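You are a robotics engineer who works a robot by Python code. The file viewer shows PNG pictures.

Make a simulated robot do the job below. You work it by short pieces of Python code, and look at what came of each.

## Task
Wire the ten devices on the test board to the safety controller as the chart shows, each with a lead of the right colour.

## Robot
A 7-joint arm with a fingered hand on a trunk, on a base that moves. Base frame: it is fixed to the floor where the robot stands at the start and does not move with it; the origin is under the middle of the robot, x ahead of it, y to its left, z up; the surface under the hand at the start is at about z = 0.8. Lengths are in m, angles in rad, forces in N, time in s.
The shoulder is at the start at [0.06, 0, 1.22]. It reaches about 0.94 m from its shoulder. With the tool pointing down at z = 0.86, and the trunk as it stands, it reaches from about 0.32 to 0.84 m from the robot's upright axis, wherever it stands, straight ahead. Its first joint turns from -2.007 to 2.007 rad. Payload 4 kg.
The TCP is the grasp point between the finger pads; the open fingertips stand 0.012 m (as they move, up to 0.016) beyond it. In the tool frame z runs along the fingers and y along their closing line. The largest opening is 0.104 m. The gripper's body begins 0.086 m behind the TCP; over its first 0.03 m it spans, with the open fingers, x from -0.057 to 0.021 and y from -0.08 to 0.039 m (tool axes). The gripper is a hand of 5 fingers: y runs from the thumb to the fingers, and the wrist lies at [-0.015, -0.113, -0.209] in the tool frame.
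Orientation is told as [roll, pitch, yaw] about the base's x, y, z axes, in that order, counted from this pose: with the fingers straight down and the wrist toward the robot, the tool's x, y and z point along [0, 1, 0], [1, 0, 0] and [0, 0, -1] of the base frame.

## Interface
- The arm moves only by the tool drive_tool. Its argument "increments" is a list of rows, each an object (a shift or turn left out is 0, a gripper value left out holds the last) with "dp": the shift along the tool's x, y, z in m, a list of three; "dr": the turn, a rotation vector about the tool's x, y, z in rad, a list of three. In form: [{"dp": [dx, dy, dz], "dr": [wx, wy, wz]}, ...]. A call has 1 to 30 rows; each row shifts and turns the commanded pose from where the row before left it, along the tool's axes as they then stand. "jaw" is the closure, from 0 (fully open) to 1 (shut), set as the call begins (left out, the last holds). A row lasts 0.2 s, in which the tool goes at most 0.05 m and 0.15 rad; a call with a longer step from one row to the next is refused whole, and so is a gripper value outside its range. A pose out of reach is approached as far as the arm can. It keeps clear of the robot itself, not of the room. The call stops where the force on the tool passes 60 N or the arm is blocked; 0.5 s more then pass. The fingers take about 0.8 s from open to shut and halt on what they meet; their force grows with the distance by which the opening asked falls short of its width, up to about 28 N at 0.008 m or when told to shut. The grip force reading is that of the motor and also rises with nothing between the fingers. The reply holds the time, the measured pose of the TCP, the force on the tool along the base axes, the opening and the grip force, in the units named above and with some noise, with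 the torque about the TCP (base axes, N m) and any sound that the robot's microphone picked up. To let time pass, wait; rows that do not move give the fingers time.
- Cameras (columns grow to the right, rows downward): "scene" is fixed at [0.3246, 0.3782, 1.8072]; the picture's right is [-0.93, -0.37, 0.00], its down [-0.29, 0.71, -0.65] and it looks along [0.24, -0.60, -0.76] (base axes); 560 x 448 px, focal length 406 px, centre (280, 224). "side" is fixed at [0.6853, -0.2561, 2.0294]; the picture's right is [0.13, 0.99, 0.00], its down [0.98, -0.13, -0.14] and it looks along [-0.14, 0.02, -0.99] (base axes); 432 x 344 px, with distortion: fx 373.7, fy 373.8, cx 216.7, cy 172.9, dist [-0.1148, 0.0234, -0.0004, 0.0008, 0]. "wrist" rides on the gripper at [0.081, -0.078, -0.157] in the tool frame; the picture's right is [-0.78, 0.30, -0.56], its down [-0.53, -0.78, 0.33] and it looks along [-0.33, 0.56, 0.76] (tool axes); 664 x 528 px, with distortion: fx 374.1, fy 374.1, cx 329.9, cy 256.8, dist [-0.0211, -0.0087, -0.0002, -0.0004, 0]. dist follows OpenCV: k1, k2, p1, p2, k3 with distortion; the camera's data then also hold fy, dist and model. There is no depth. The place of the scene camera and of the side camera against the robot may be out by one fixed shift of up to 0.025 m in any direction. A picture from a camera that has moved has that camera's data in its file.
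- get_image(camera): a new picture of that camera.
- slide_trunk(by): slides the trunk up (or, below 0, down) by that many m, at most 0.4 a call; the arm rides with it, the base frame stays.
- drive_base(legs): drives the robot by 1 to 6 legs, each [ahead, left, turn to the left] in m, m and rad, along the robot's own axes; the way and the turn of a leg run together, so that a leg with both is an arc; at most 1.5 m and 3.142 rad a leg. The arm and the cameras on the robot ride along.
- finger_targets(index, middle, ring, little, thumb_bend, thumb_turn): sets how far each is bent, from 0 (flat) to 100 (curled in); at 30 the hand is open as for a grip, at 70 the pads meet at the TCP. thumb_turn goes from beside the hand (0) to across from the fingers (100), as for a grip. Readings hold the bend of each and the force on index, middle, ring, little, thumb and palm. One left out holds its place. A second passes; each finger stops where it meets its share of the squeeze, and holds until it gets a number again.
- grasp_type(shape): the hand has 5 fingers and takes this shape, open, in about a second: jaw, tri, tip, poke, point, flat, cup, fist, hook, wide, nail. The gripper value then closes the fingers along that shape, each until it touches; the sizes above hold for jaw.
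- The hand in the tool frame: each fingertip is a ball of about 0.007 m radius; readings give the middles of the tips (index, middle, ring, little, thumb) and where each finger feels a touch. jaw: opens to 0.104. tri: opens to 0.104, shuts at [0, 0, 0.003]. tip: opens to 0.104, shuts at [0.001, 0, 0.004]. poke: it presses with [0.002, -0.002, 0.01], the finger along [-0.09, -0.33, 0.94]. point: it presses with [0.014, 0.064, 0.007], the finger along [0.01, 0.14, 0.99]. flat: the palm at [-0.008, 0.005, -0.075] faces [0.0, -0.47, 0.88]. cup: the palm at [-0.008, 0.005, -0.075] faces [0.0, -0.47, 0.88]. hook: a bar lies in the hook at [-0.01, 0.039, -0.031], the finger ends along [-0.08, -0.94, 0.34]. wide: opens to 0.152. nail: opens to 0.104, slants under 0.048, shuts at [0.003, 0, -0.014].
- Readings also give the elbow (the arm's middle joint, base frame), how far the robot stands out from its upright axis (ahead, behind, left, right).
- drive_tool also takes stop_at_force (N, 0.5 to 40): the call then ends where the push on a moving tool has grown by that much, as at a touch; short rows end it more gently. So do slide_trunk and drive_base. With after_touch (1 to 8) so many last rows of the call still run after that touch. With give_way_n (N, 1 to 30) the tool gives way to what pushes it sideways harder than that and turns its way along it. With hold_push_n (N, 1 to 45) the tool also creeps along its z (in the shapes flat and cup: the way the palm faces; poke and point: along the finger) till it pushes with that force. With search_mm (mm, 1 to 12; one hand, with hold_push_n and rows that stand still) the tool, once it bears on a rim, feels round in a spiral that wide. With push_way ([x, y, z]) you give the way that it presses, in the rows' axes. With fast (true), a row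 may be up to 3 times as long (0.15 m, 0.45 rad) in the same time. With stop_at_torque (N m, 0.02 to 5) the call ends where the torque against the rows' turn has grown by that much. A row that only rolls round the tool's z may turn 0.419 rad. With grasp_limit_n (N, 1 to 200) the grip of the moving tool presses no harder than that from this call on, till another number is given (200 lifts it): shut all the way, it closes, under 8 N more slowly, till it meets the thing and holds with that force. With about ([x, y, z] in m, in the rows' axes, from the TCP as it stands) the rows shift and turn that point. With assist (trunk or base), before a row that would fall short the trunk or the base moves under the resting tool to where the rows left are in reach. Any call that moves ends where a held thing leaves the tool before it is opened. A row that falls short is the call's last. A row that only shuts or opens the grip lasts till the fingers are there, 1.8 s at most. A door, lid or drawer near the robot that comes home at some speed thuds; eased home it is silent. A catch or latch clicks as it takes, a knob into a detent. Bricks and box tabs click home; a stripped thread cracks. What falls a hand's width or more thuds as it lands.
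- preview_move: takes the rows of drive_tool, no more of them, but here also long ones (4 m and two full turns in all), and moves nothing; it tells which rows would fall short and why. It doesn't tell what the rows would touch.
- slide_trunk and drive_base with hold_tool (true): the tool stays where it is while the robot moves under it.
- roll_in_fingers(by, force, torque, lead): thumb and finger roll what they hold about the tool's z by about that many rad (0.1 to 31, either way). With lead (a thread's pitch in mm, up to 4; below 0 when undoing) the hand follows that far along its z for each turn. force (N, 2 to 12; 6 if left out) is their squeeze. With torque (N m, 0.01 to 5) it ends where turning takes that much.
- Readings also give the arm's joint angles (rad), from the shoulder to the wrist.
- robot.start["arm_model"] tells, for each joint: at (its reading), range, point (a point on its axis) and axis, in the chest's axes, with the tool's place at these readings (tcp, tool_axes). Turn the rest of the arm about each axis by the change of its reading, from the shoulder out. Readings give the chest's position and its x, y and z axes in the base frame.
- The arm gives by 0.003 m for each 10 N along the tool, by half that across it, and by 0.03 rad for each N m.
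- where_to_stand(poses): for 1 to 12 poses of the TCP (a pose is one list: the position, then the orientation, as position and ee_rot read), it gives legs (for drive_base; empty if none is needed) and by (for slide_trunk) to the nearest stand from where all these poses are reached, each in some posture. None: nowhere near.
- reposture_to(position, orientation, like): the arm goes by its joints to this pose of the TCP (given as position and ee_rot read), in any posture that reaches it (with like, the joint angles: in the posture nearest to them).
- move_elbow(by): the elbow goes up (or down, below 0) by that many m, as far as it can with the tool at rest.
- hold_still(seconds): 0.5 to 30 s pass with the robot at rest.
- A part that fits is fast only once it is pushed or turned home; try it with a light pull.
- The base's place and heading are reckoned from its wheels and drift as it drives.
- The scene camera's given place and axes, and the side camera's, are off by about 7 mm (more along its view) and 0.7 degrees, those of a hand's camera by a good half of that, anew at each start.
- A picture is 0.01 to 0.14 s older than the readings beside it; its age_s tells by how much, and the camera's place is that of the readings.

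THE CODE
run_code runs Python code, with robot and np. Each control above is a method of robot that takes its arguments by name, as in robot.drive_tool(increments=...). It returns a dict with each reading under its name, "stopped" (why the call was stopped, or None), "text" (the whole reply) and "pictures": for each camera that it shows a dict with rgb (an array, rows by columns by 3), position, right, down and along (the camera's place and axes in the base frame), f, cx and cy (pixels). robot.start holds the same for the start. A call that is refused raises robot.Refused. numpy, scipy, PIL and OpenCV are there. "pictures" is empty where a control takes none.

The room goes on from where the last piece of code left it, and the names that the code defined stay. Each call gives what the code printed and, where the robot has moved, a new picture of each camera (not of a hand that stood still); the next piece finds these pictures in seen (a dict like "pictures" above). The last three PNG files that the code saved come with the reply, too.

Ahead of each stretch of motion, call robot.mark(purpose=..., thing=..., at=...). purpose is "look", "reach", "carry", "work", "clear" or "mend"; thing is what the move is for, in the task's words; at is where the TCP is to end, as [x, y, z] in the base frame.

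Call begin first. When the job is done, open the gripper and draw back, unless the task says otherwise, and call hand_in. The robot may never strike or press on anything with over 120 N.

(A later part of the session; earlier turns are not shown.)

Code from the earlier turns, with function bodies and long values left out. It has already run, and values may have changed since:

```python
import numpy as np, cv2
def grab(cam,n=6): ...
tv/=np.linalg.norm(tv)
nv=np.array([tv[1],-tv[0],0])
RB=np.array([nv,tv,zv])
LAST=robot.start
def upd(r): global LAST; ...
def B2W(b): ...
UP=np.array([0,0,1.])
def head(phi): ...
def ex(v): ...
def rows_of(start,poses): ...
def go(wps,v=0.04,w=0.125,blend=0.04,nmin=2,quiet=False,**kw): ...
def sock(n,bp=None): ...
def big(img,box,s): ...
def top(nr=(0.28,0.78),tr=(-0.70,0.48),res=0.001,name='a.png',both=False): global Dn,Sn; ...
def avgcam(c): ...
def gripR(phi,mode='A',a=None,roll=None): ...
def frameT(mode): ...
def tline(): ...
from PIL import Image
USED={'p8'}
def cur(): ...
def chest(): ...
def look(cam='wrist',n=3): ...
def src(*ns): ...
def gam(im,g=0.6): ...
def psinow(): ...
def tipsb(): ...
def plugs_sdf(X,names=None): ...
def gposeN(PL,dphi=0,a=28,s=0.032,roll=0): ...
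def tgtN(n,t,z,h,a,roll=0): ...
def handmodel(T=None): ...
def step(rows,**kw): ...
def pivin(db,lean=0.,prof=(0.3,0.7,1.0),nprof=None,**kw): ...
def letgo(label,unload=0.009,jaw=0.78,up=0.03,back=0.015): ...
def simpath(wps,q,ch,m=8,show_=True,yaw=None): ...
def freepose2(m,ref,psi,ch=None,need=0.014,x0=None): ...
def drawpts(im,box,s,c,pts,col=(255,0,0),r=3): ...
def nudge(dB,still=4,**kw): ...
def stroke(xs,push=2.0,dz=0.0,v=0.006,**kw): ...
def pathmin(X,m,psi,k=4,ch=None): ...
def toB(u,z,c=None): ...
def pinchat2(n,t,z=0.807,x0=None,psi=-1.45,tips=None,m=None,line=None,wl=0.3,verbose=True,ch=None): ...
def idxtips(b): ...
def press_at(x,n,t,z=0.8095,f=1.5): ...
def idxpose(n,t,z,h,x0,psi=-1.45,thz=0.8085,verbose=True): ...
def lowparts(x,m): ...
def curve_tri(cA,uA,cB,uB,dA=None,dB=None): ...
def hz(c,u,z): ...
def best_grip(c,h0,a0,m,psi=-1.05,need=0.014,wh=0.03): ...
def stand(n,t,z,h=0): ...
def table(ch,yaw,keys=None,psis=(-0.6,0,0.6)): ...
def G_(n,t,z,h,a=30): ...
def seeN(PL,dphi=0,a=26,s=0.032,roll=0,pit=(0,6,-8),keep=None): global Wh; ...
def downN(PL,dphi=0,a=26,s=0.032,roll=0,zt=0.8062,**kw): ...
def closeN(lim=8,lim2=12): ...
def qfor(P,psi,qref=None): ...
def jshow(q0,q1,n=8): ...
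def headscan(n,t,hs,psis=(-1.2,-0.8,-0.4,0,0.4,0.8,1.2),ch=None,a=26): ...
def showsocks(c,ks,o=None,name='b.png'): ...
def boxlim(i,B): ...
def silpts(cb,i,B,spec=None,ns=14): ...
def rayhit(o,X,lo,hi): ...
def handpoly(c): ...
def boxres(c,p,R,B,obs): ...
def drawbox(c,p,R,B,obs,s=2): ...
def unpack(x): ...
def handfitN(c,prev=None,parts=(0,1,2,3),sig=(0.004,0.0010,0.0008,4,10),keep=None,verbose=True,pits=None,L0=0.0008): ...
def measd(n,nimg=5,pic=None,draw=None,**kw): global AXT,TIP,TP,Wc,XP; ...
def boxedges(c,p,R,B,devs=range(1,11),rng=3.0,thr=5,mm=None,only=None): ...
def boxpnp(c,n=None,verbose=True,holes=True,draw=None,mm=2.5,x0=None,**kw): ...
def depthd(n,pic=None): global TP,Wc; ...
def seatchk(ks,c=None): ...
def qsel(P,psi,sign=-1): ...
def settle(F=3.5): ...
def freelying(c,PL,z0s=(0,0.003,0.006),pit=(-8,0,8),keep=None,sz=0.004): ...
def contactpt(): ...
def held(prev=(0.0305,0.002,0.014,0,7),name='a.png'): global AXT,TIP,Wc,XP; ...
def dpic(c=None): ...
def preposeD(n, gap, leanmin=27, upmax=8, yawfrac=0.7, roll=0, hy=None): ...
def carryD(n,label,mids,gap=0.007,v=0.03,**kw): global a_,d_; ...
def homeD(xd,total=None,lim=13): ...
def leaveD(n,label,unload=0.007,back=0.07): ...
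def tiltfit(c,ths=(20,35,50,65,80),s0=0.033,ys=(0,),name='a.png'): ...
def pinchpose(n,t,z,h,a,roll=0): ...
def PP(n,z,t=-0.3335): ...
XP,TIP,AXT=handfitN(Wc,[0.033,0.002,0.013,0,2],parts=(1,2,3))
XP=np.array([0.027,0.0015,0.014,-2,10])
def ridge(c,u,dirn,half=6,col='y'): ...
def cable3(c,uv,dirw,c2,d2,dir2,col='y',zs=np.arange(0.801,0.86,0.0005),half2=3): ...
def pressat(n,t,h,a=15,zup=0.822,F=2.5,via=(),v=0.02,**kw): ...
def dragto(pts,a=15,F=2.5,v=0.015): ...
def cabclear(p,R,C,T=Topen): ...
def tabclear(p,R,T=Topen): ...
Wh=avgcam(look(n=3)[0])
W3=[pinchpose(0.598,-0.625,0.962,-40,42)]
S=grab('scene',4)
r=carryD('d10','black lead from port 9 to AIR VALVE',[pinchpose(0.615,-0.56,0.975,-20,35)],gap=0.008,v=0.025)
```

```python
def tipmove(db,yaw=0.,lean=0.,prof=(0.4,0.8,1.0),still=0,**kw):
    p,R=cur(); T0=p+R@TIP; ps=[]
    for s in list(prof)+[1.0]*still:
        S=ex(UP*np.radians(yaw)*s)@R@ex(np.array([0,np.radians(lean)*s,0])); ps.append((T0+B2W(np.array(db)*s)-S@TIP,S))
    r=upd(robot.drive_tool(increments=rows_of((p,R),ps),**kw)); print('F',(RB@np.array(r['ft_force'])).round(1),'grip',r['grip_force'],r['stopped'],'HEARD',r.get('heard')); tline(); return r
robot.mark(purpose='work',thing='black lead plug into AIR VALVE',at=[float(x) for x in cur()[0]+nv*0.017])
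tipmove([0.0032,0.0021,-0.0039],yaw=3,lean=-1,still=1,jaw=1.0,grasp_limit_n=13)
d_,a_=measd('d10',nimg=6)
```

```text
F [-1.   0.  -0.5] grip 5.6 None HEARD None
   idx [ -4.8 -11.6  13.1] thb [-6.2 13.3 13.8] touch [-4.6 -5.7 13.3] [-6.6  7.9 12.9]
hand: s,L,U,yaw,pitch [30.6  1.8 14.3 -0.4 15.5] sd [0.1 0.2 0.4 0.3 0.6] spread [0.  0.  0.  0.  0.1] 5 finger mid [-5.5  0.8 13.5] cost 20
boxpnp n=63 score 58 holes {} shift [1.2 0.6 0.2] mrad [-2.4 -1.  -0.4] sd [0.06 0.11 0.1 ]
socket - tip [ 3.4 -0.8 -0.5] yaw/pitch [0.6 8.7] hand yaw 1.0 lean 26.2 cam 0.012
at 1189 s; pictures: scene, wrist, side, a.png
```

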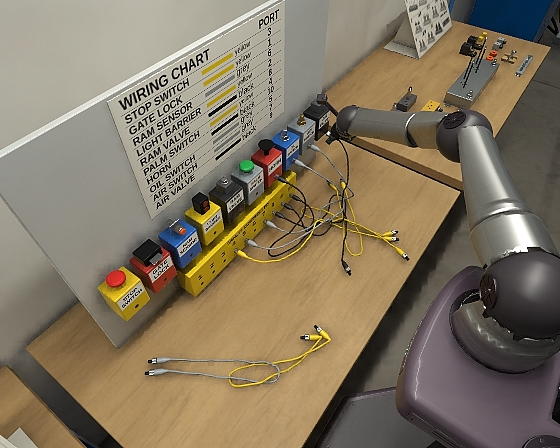

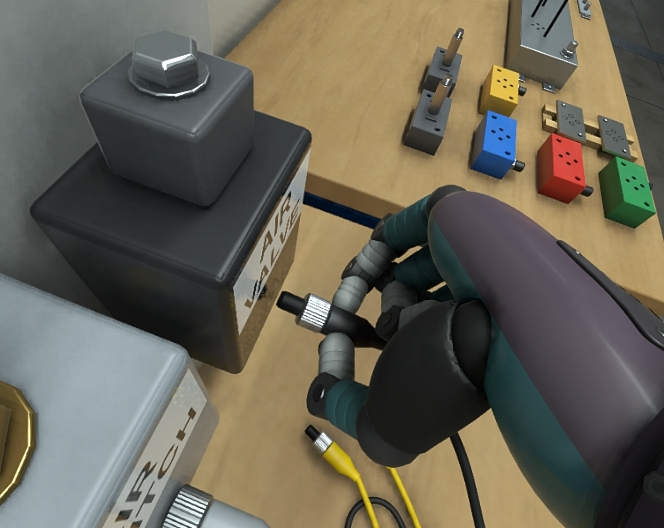

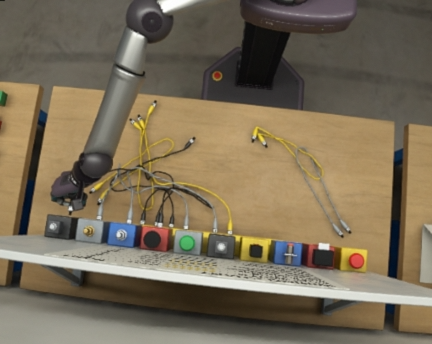

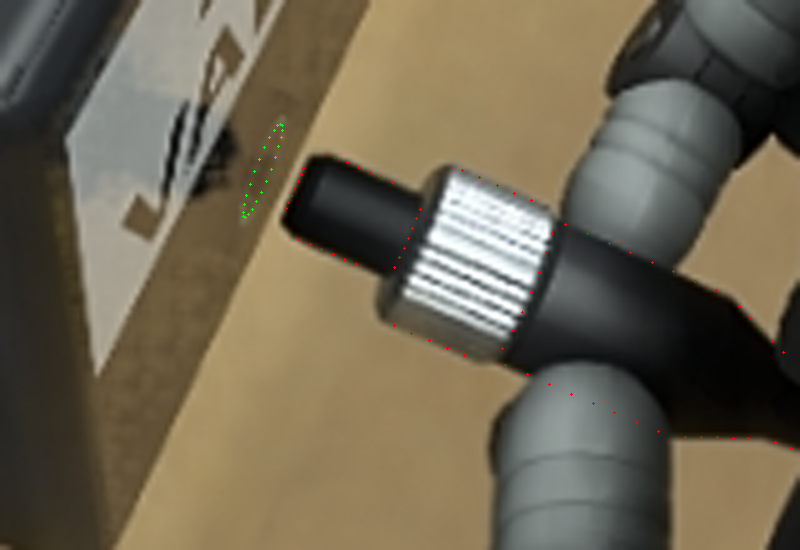

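```python
step([[0.0016,-0.0005,-0.0002],[0.0015,0,0],[0.0013,0,0],[0.0012,0,0.0002]])
xd,P_=depthd('d10')
```

```text
adv [ 5.   0.2 -0.5] F [-1.4  0.5 -0.8] grip 6.1 None HEARD None
   idx [ -4.8 -11.6  13.1] thb [-7.3 14.3 13.5] touch [-4.1 -5.9 12.8] [-7.3  8.4 13.1]
boxpnp n=61 score 54 holes {} shift [1.1 0.3 0.5] mrad [-2.7 -1.   0. ] sd [0.07 0.13 0.1 ]
   pinch-socket [-29.5  -0.2  -5.2] | depth,yaw,pitch,t,z [ 0.1 -0.1 16.6 -0.1  3.5] cost 20
at 1194 s; pictures: scene, wrist, side, a.png
```

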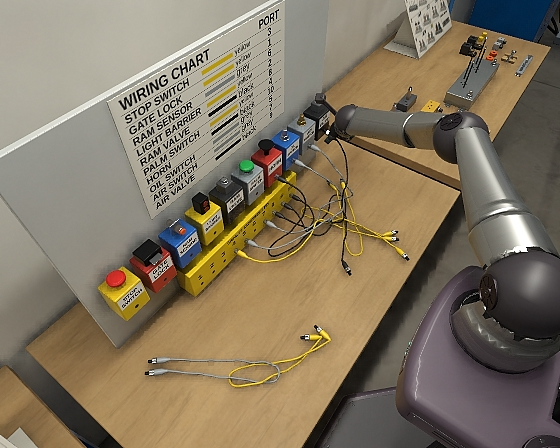

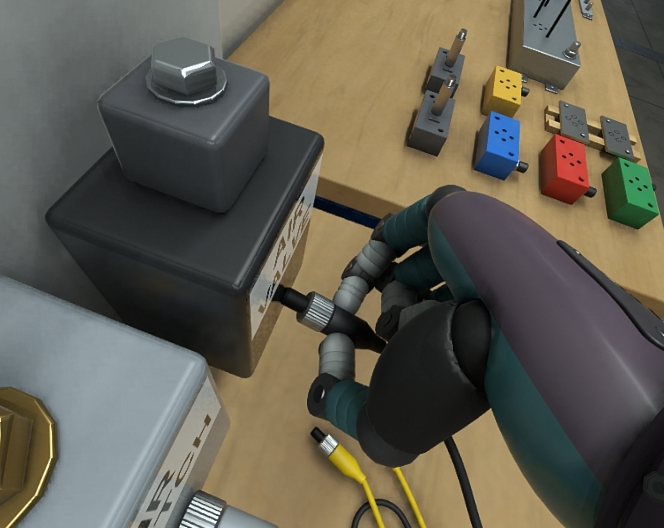

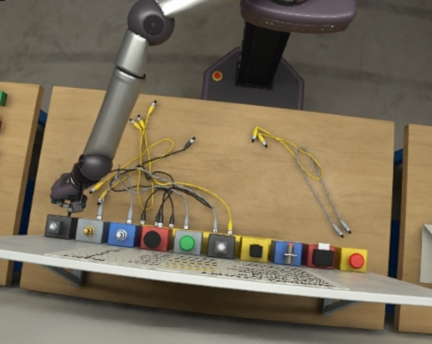

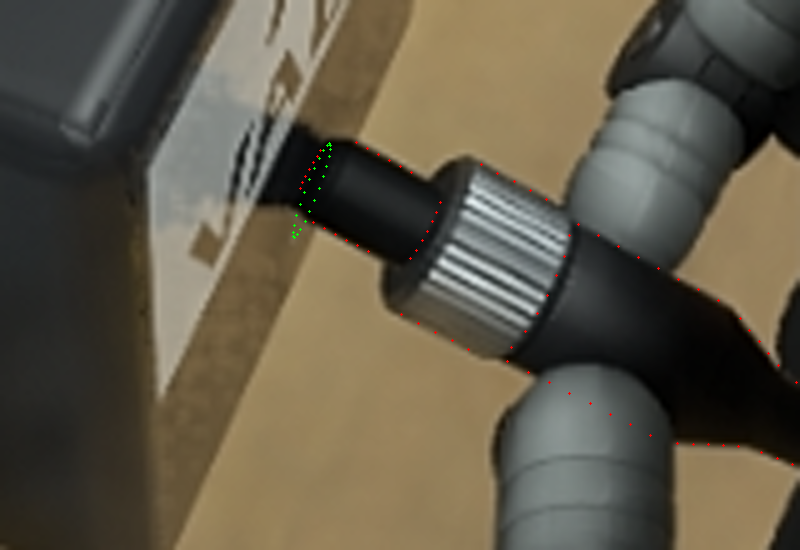

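```python
robot.mark(purpose='mend',thing='black lead plug into AIR VALVE',at=[float(x) for x in cur()[0]+nv*0.012])
XP=np.array([0.0305,0.002,0.0143,-0.5,23.4]); Mm=np.array(frameT('A')); m=(np.array(LAST['fingertips'])[[0,4]]@Mm.T).mean(0)
ax=np.array([1,np.tan(np.radians(XP[3])),np.tan(np.radians(XP[4]))]); ax/=np.linalg.norm(ax); TIP=Mm.T@(np.array([m[0],XP[1],XP[2]])+XP[0]*ax)
step([[-0.002,0,0]],jaw=1.0,grasp_limit_n=20)
tipmove([-0.002,0.0,-0.0035],lean=-4.5,still=1)
d_,a_=measd('d10',nimg=4)
def enter(n,d,bias=(0,0),deep=0.0022):
    dt,dz=d[1]+bias[0],d[2]+bias[1]; L=d[0]+deep
    step([[L*0.25,dt*0.8,dz*0.8],[L*0.27,dt*0.2,dz*0.2],[L*0.25,0,0],[L*0.23,0,0.0002]])
    return depthd(n)
if np.hypot(d_[1],d_[2])>0.0022:
    tipmove([d_[0]-0.003,d_[1],d_[2]]); d_,a_=measd('d10',nimg=4)
if np.hypot(d_[1],d_[2])<0.0022: xd,P_=enter('d10',d_,bias=(0.0002,0.0002))
```

```text
adv [-0.8 -0.4  0.3] F [-0.2  0.6 -0.6] grip 9.0 None HEARD None
   idx [ -3.6 -10.1  12.8] thb [-6.1 14.1 13.4] touch [-3.6 -6.2 13.4] [-6.8  8.9 14.7]
F [-0.9  0.4 -0.6] grip 9.6 None HEARD None
   idx [ -3.6 -10.1  12.8] thb [-6.1 14.1 13.4] touch [-4.2 -6.1 12.9] [-6.9  8.3 13.4]
hand: s,L,U,yaw,pitch [30.   2.  14.4  0.6 27.7] sd [0.1 0.2 0.4 0.3 0.6] spread [0.  0.  0.  0.  0.1] 4 finger mid [-4.8  2.  13.1] cost 17
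boxpnp n=52 score 47 holes {} shift [1.4 0.4 0.3] mrad [-4.7 -0.8  0.6] sd [0.07 0.24 0.09]
socket - tip [ 2.8 -0.8 -3.1] yaw/pitch [ 1.6 16.4] hand yaw 1.1 lean 22.0 cam -0.003
F [ 0.  -0.4  0.1] grip 9.4 None HEARD None
   idx [ -3.6 -10.1  12.8] thb [-6.1 14.1 13.4] touch [-4.9 -6.2 12.9] [-7.1  9.2 14.5]
hand: s,L,U,yaw,pitch [30.   2.  14.4  0.6 27.6] sd [0.1 0.2 0.4 0.3 0.6] spread [0. 0. 0. 0. 0.] 1 finger mid [-4.8  2.  13.1] cost 17
boxpnp n=60 score 38 holes {} shift [ 0.3 -0.3  0. ] mrad [-2.9 -4.7  6.6] sd [0.07 0.22 0.09]
socket - tip [ 2.5 -0.5 -0.1] yaw/pitch [ 2.  16.6] hand yaw 1.4 lean 22.2 cam -0.002
adv [ 3.7 -0.8 -0.7] F [-0.5  0.9 -0.5] grip 9.1 None HEARD None
   idx [ -3.6 -10.1  12.8] thb [-7.3 14.4 13.4] touch [-4.2 -6.5 13. ] [-7.4  9.4 13.7]
boxpnp n=57 score 42 holes {} shift [ 0.6 -0.   0.7] mrad [-4.  -4.   2.8] sd [0.08 0.22 0.09]
   pinch-socket [-28.   -1.5  -9.6] | depth,yaw,pitch,t,z [ 1.6  2.8 16.7  0.   0.2] cost 3
at 1198 s; pictures: scene, wrist, side, a.png
```

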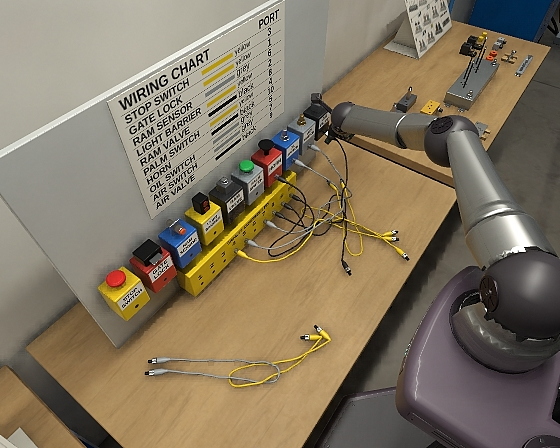

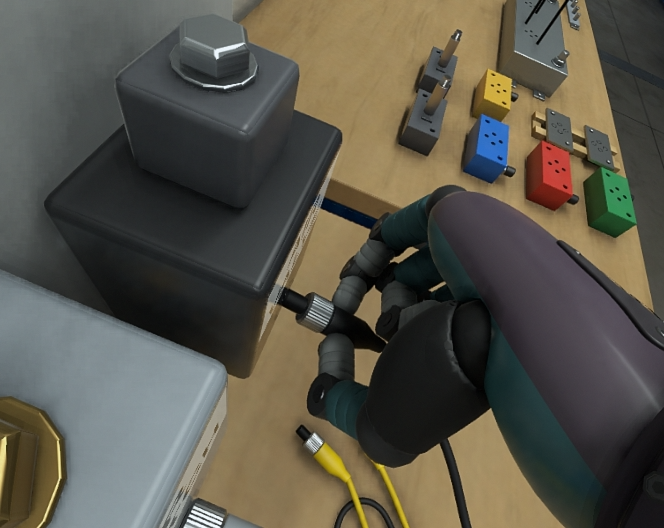

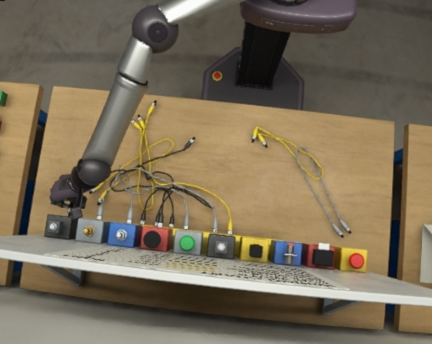

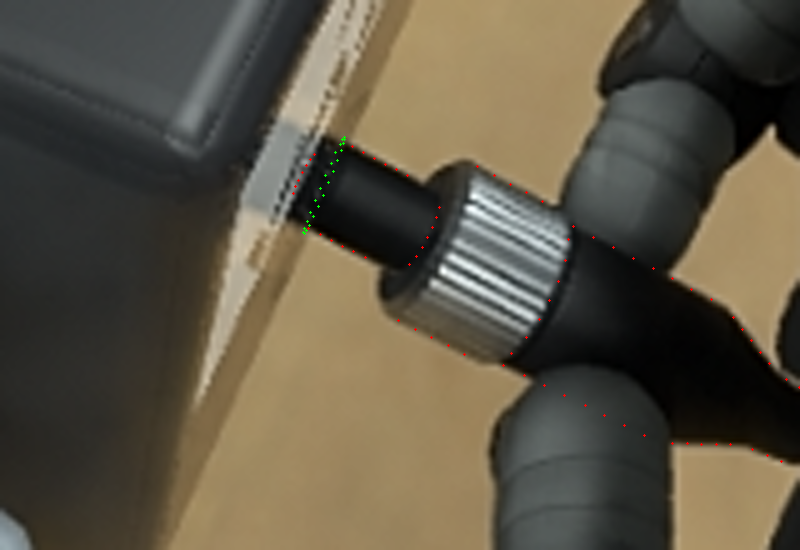

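```python
pivin([0.0055,0.0012,0.0085],lean=-4,prof=(0.05,0.3,0.6,0.87,1.0),nprof=(0.25,0.4,0.55,0.78,1.0))
xd,P_=depthd('d10'); print(LAST['finger forces'])
```

```text
pinch adv [2.7 1.2 9.2] F [-3.7 -0.5 -1.2] grip 20.2 None HEARD None cam -0.024 (33.3, 'thumbp')
   idx [-4.7 -9.5 13.9] thb [-7.5 12.6 13.2] touch [-5.  -7.5 13.9] [-7.4  8.  13. ]
boxpnp n=49 score 43 holes {} shift [ 1.1 -0.3 -0.3] mrad [-2.5  5.6 -1.1] sd [0.14 0.22 0.14]
   pinch-socket [-25.4  -1.3  -1.2] | depth,yaw,pitch,t,z [ 2.6  5.1  4.6  0.1 -0.2] cost 44
[18.3, 0.0, 0.1, 0.0, 18.1, 0.0]
at 1199 s; pictures: scene, wrist, side, a.png
```

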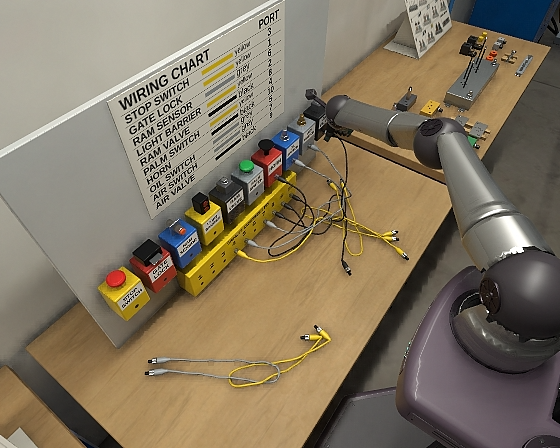

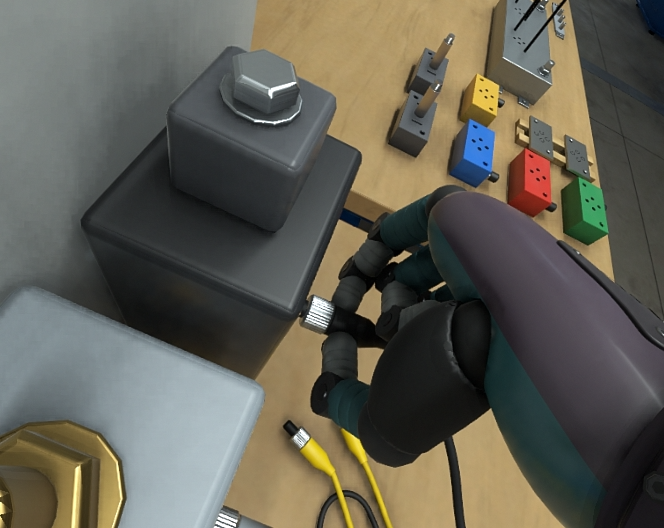

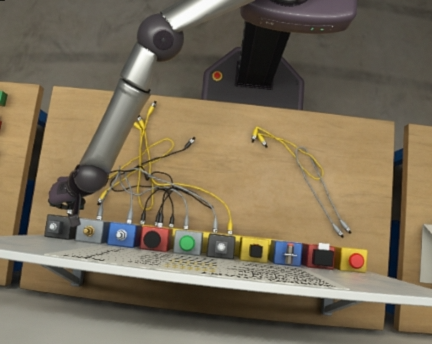

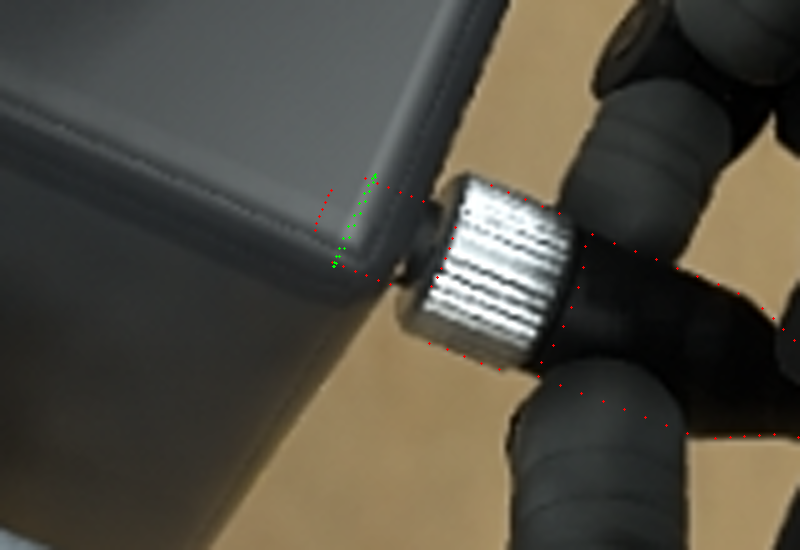

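```python
r=homeD(np.array([0.0044,2.5,2.5]))
```

```text
push 14.5 mm, t 0.9 z 1.0
adv [13.6 -1.3  0.2] F [-8.5  0.7 -2.5] grip 12.9 None HEARD snap
   idx [-2.  -8.9 13.9] thb [-6.7 13.9 13.6] touch [ 0.2 -5.2 13.3] [-4.5  8.8 13.9]
[11.9, 0.0, 0.0, 0.1, 11.1, 0.0]
at 1201 s; pictures: scene, wrist, side, a.png
```

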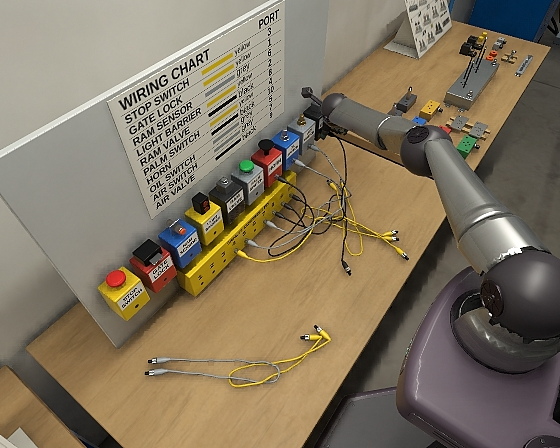

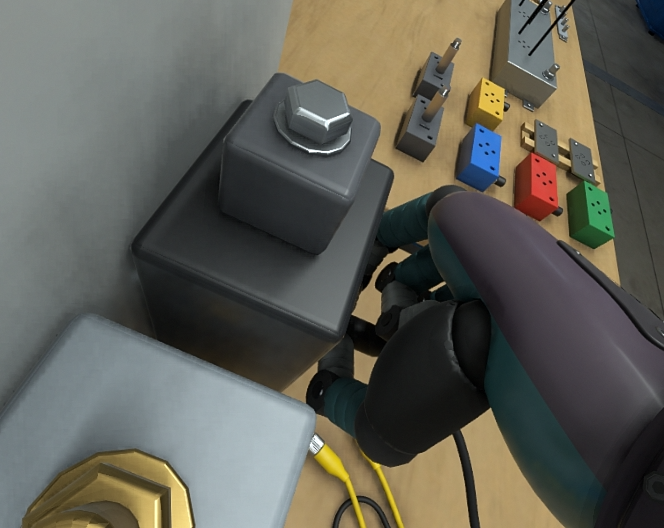

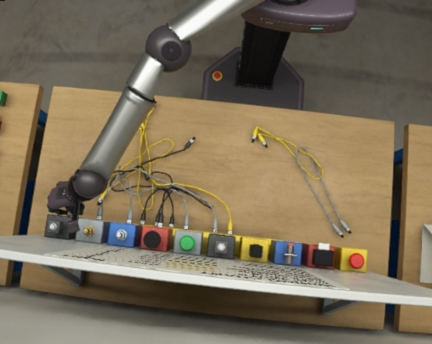

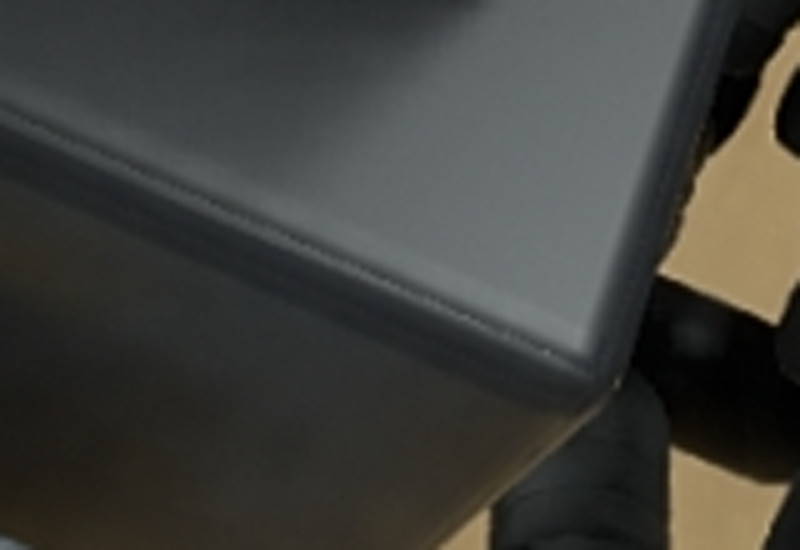

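```python
def leaveD2(n,label,unload=0.006,back=0.07,lean=10):
    USED.add(n); r=letgo(label,unload=unload,jaw=0.80); print(r['finger forces'],r['ft_force']); p,R=cur()
    r=go([(p+UP*0.026-nv*0.010,R),(p+UP*0.055-nv*back+tv*0.01,R@ex(np.array([0,np.radians(lean),0])))],v=0.025,blend=0.015); seatchk([n]); return r
r=leaveD2('d10','black lead plug in AIR VALVE',unload=0.0045)
```

```text
[0.1, 0.2, 0.0, 0.1, 0.0, 0.1] [-0.7, 0.5, 0.3]
rows 6 err mm [-1.7  0.9 -0.8] deg 0.12
TCP(board) [ 0.6557 -0.4952  1.0283] {'t': 1205.7, 'stopped': None, 'ft_force': [0.5, -1.2, -0.2], 'finger_gap': 0.0208, 'grip_force': 0.1, 'joint angles': [1.183, 1.396, 0.866, 1.11, 1.182, -0.63, -1.049]}
boxpnp n=93 score 76 holes {} shift [1.8 0.3 0.6] mrad [-0.3  2.8 -3.9] sd [0.09 0.12 0.23]
d10 depth,yaw,pitch,t,z [ 9.4 -4.3 -3.6  0.4 -0.1] cost -3
at 1206 s; pictures: scene, wrist, side, b.png
```

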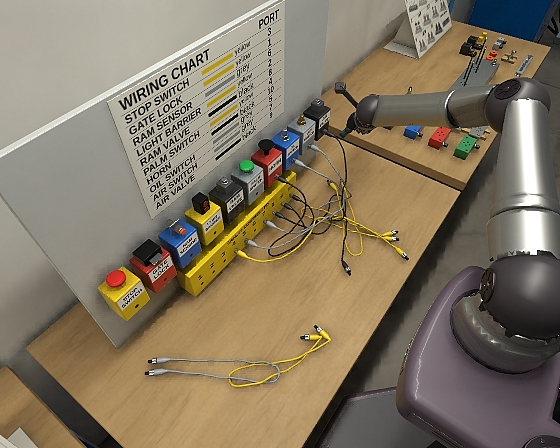

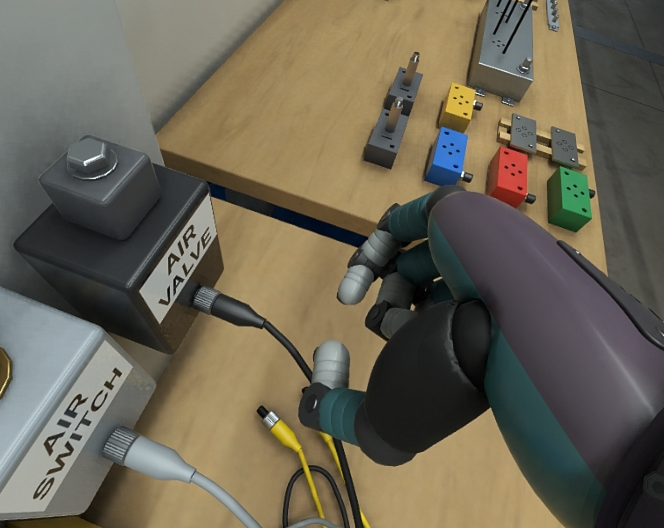

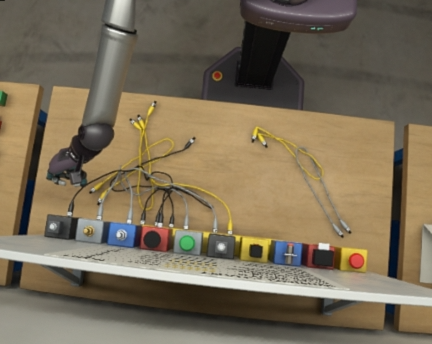

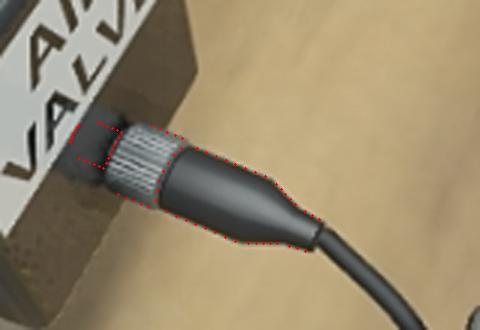

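```python
c=avgcam(look(n=6)[0]); seatchk(['d9','d10'],c)
top((0.28,0.78),(-0.66,-0.10),0.0006,'a.png',both=True)
Image.fromarray(big(gam(c['rgb'],0.7),(170,270,250,330),12)).save('c.png')
```

```text
boxpnp n=93 score 76 holes {} shift [1.8 0.3 0.6] mrad [-0.3  2.4 -3.6] sd [0.09 0.12 0.23]
d9 depth,yaw,pitch,t,z [ 9.3 -1.  -7.7  0.4  0.1] cost 1
d10 depth,yaw,pitch,t,z [ 9.4 -4.1 -3.4  0.4 -0.1] cost -3
at 1206 s; pictures: b.png, a.png, c.png
```

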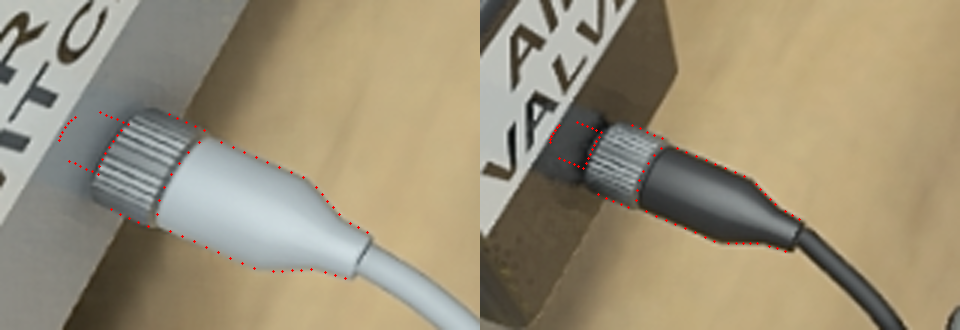

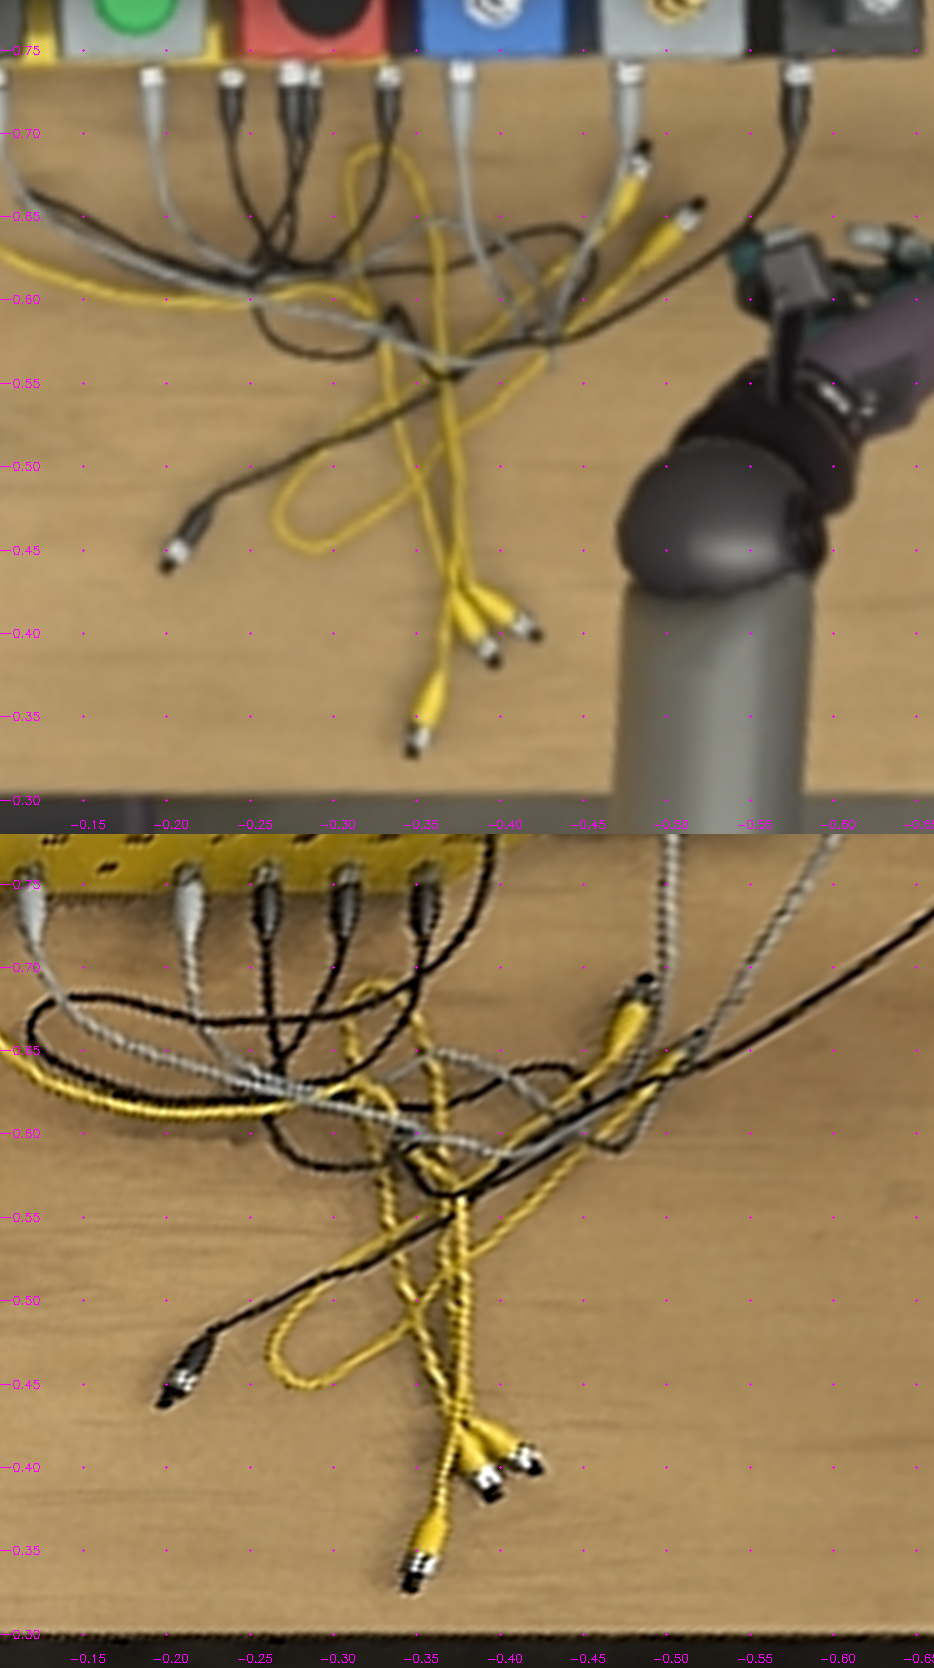

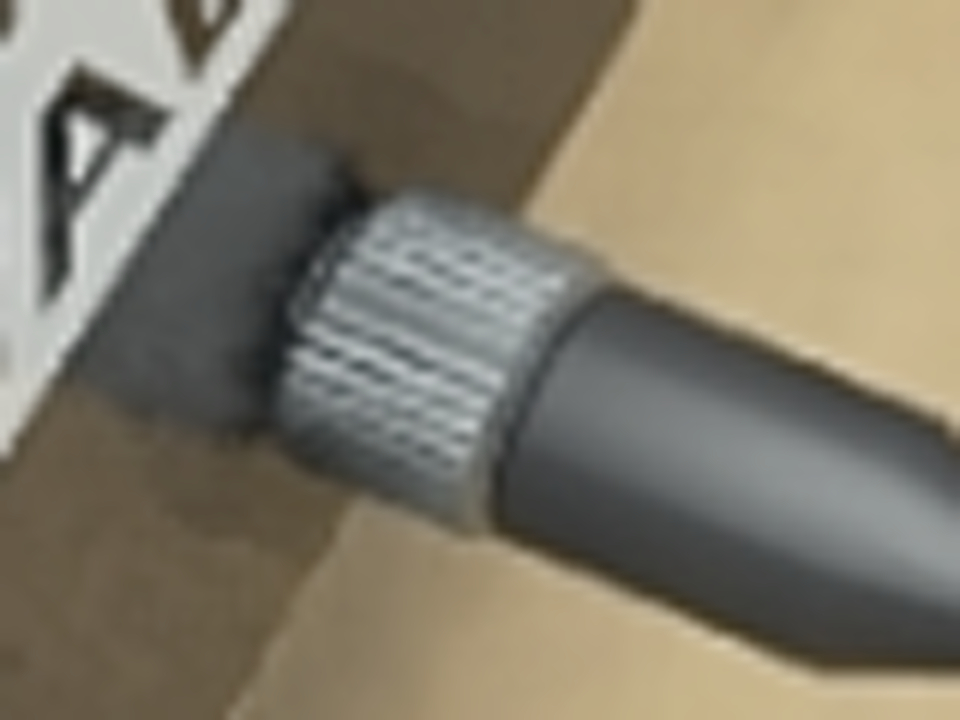

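```python
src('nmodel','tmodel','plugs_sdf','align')
Tc=np.array([[0.0025,0.0100,-0.0135],[-0.0089,-0.0047,-0.0473],[-0.0246,-0.0065,-0.0551],[-0.0364,-0.0084,-0.0625],[0.0026,-0.0138,-0.0145]]); pcC=(Tc[0]+Tc[4])/2
for dist in (0.021,0.027,0.033,0.039):
    print('pinch-face',dist)
    for a in (25,35,45):
        row=[]
        for roll in (-10,-5,0,5,10,15,20):
            R=gripR(0,'A',a,roll); p=sock('p6')-nv*dist-R@pcC; m=handmodel(Tc); X=(p+m[0]@R.T)@RB.T
            dl=(plugs_sdf(X,['p5'])-m[1]).min(); dr=(plugs_sdf(X,['p7'])-m[1]).min(); row.append('%5.1f/%5.1f'%(dl*1e3,dr*1e3))
        print('  lean',a,' '.join(row))
```

```text
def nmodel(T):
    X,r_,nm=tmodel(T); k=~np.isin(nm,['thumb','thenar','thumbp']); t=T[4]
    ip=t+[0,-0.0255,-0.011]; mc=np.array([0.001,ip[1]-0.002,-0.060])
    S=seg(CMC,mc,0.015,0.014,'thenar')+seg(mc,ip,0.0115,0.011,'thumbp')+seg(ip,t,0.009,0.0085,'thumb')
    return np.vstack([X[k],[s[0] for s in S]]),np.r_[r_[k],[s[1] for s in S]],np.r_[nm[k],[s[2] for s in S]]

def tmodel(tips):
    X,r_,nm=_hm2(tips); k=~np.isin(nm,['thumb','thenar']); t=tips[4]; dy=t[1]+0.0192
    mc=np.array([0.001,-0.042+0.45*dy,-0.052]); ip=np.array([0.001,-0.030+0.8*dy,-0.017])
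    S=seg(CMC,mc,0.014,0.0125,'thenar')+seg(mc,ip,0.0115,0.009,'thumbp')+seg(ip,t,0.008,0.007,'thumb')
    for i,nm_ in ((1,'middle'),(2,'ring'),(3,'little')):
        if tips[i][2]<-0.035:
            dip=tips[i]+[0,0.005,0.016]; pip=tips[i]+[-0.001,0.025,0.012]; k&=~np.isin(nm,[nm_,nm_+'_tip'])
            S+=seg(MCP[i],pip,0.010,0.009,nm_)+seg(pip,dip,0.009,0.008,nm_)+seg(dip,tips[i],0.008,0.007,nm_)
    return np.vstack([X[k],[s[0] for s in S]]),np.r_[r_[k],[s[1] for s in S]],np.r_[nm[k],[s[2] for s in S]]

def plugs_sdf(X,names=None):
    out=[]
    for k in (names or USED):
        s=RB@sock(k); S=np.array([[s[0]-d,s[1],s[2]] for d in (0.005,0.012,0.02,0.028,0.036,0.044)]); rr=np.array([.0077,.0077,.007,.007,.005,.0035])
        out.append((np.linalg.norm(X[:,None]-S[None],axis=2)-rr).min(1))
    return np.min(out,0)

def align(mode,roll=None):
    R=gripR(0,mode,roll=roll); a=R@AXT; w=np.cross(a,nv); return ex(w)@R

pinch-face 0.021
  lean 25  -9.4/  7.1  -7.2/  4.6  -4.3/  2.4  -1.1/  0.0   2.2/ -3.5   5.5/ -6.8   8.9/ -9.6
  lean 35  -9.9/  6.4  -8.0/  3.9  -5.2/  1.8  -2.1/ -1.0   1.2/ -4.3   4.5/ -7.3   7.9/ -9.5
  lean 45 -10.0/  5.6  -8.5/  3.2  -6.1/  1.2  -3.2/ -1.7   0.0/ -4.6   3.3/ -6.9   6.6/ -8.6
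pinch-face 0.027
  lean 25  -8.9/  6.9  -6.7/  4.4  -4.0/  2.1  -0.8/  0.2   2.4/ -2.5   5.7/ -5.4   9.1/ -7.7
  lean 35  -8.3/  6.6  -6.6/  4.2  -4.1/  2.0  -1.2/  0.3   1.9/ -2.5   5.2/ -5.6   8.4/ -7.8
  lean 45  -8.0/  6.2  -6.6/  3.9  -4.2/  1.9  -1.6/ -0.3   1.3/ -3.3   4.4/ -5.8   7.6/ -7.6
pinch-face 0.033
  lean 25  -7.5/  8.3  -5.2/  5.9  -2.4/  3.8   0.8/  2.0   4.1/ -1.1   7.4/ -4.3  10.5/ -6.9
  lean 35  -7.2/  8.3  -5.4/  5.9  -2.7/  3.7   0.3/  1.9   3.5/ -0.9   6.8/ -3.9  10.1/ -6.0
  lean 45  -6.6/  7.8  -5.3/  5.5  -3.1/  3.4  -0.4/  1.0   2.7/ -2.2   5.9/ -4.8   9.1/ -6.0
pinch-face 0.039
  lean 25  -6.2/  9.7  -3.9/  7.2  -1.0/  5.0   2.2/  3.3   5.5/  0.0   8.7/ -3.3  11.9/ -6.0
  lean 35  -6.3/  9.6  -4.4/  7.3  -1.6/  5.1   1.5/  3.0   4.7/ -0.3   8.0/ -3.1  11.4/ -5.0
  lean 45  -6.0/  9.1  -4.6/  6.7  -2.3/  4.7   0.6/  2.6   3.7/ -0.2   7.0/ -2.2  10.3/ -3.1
at 1206 s; pictures: none, as the robot has not moved
```

```python
Dn=grab('side',5); Sn=grab('scene',5)
PL=np.array([0.7115,0.318,42.]); g,R=gposeN(PL,0,26)
wps=[tgtN(0.54,-0.40,1.03,0,26),tgtN(0.52,-0.10,0.99,10,26),tgtN(0.58,0.20,0.92,30,26),(g+UP*0.035,R)]
q=simpath(wps+[(g,R)],np.array(LAST['joint angles']),chest()[0])
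robot.mark(purpose='reach',thing='grey lead for port 6',at=[float(x) for x in g])
r=go(wps,v=0.048,blend=0.06,jaw=0.80,grasp_limit_n=8); print('psi',psinow())
PL=seeN(PL,0,26); print(PL)
```

```text
0 [ 0.545 -0.401  1.016] [ 1.4   1.26  0.86  1.72  0.79 -0.81 -0.56] margin 0.55 step 0.09 E [ 0.18 -0.31  1.43] W [ 0.44 -0.29  1.2 ] arm/board 0.192 hand 0.101 chest 0.186
1 [ 0.525 -0.1    0.976] [ 1.03  1.49  0.91  2.17  0.58 -1.46 -0.13] margin 0.48 step 0.09 E [ 0.3  -0.28  1.35] W [ 0.4  -0.01  1.16] arm/board 0.276 hand 0.193 chest 0.109
2 [0.584 0.201 0.906] [ 0.25  1.8   1.05  1.72  0.6  -1.59 -0.18] margin 0.39 step 0.10 E [ 0.45 -0.07  1.24] W [0.44 0.25 1.09] arm/board 0.257 hand 0.123 chest 0.119
3 [0.692 0.299 0.829] [-0.05  1.92  1.09  1.09  0.59 -1.17 -0.46] margin 0.46 step 0.10 E [0.45 0.03 1.2 ] W [0.54 0.31 1.01] arm/board 0.157 hand 0.046 chest 0.202
4 [0.692 0.299 0.794] [-0.09  1.99  1.07  0.98  0.57 -1.11 -0.45] margin 0.72 step 0.01 E [0.44 0.05 1.18] W [0.54 0.31 0.98] arm/board 0.157 hand 0.011 chest 0.220
rows 21 err mm [ 4.4 -3.6  0. ] deg 0.36
TCP(board) [0.6961 0.2953 0.8291] {'t': 1211.2, 'stopped': None, 'ft_force': [0.8, 0.4, -0.4], 'finger_gap': 0.0208, 'grip_force': 0.0, 'joint angles': [-0.042, 1.909, 1.068, 1.089, 0.6, -1.159, -0.459]}
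psi 1.31
lying [7.1480e-01 3.1930e-01 4.5269e+01 4.1202e+00 1.1000e-03] cost 43
shift [3.3 1.3 3.3]
[ 0.7148  0.3193 45.2689]
at 1211 s; pictures: scene, wrist, side, a.png
```

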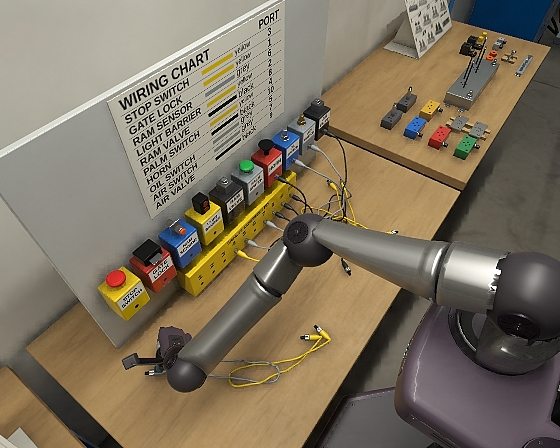

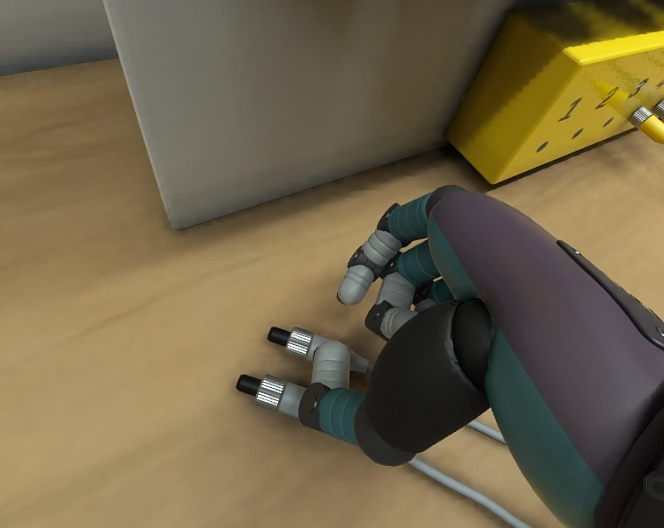

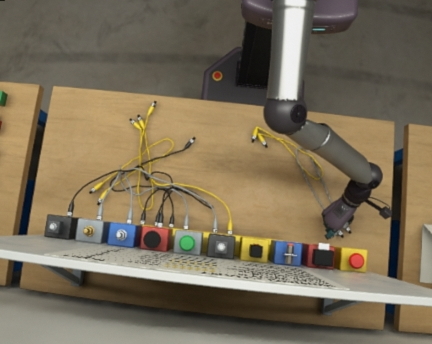

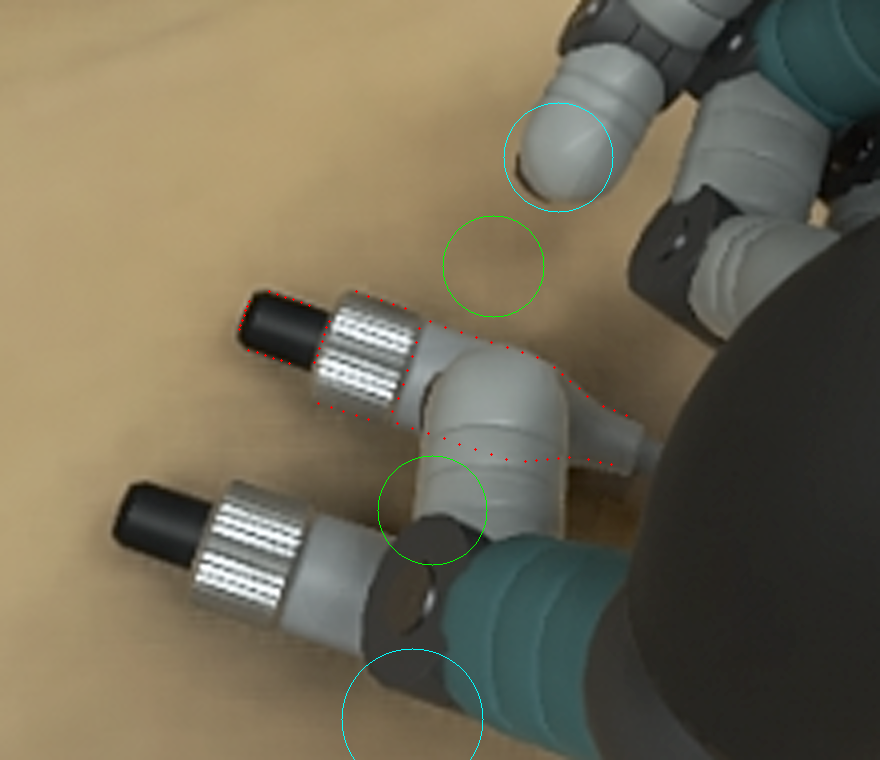

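```python
def aside(PL,dist,a=26,s=0.033,zth=0.8145,roll=8,side=-1):
    # side=-1: thumb pushes the plug to its right
    R=gripR(PL[2],'A',a,roll); T=np.array(LAST['fingertips']); left=head(PL[2]+90); off=cur()[0]-Wh['ap']
    k=4 if side<0 else 0
    c=B2W([PL[0],PL[1],zth])-s*head(PL[2])-side*left*0.0158; g=c-R@T[k]+off
    r=go([(g+UP*0.014,R),(g,R)],v=0.012,blend=0.004,quiet=True); print('down',r['ft_force'],r['finger forces'],tipsb()[[0,4],2])
    r=go([(g+side*left*dist,R)],v=0.008,quiet=True); print('slid',r['ft_force'],r['finger forces'])
    return np.array([*(RB@(B2W([PL[0],PL[1],0])+side*left*(dist-0.001)))[:2],PL[2]])
PL2=aside(PL,0.029); PL=seeN(PL2,0,26); print(PL)
```

```text
down [-1.5, -1.2, 8.4] [0.0, 0.0, 0.1, 0.0, 9.0, 0.1] [0.8103 0.8197]
slid [0.3, 0.0, 6.1] [6.5, 0.0, 0.1, 0.1, 0.0, 0.1]
lying [ 7.3490e-01  2.8910e-01  2.6261e+01 -6.9160e-01  1.9000e-03] cost 30
shift [  0.2 -10.6 -19. ]
[ 0.7349  0.2891 26.2607]
at 1215 s; pictures: scene, wrist, side, a.png
```

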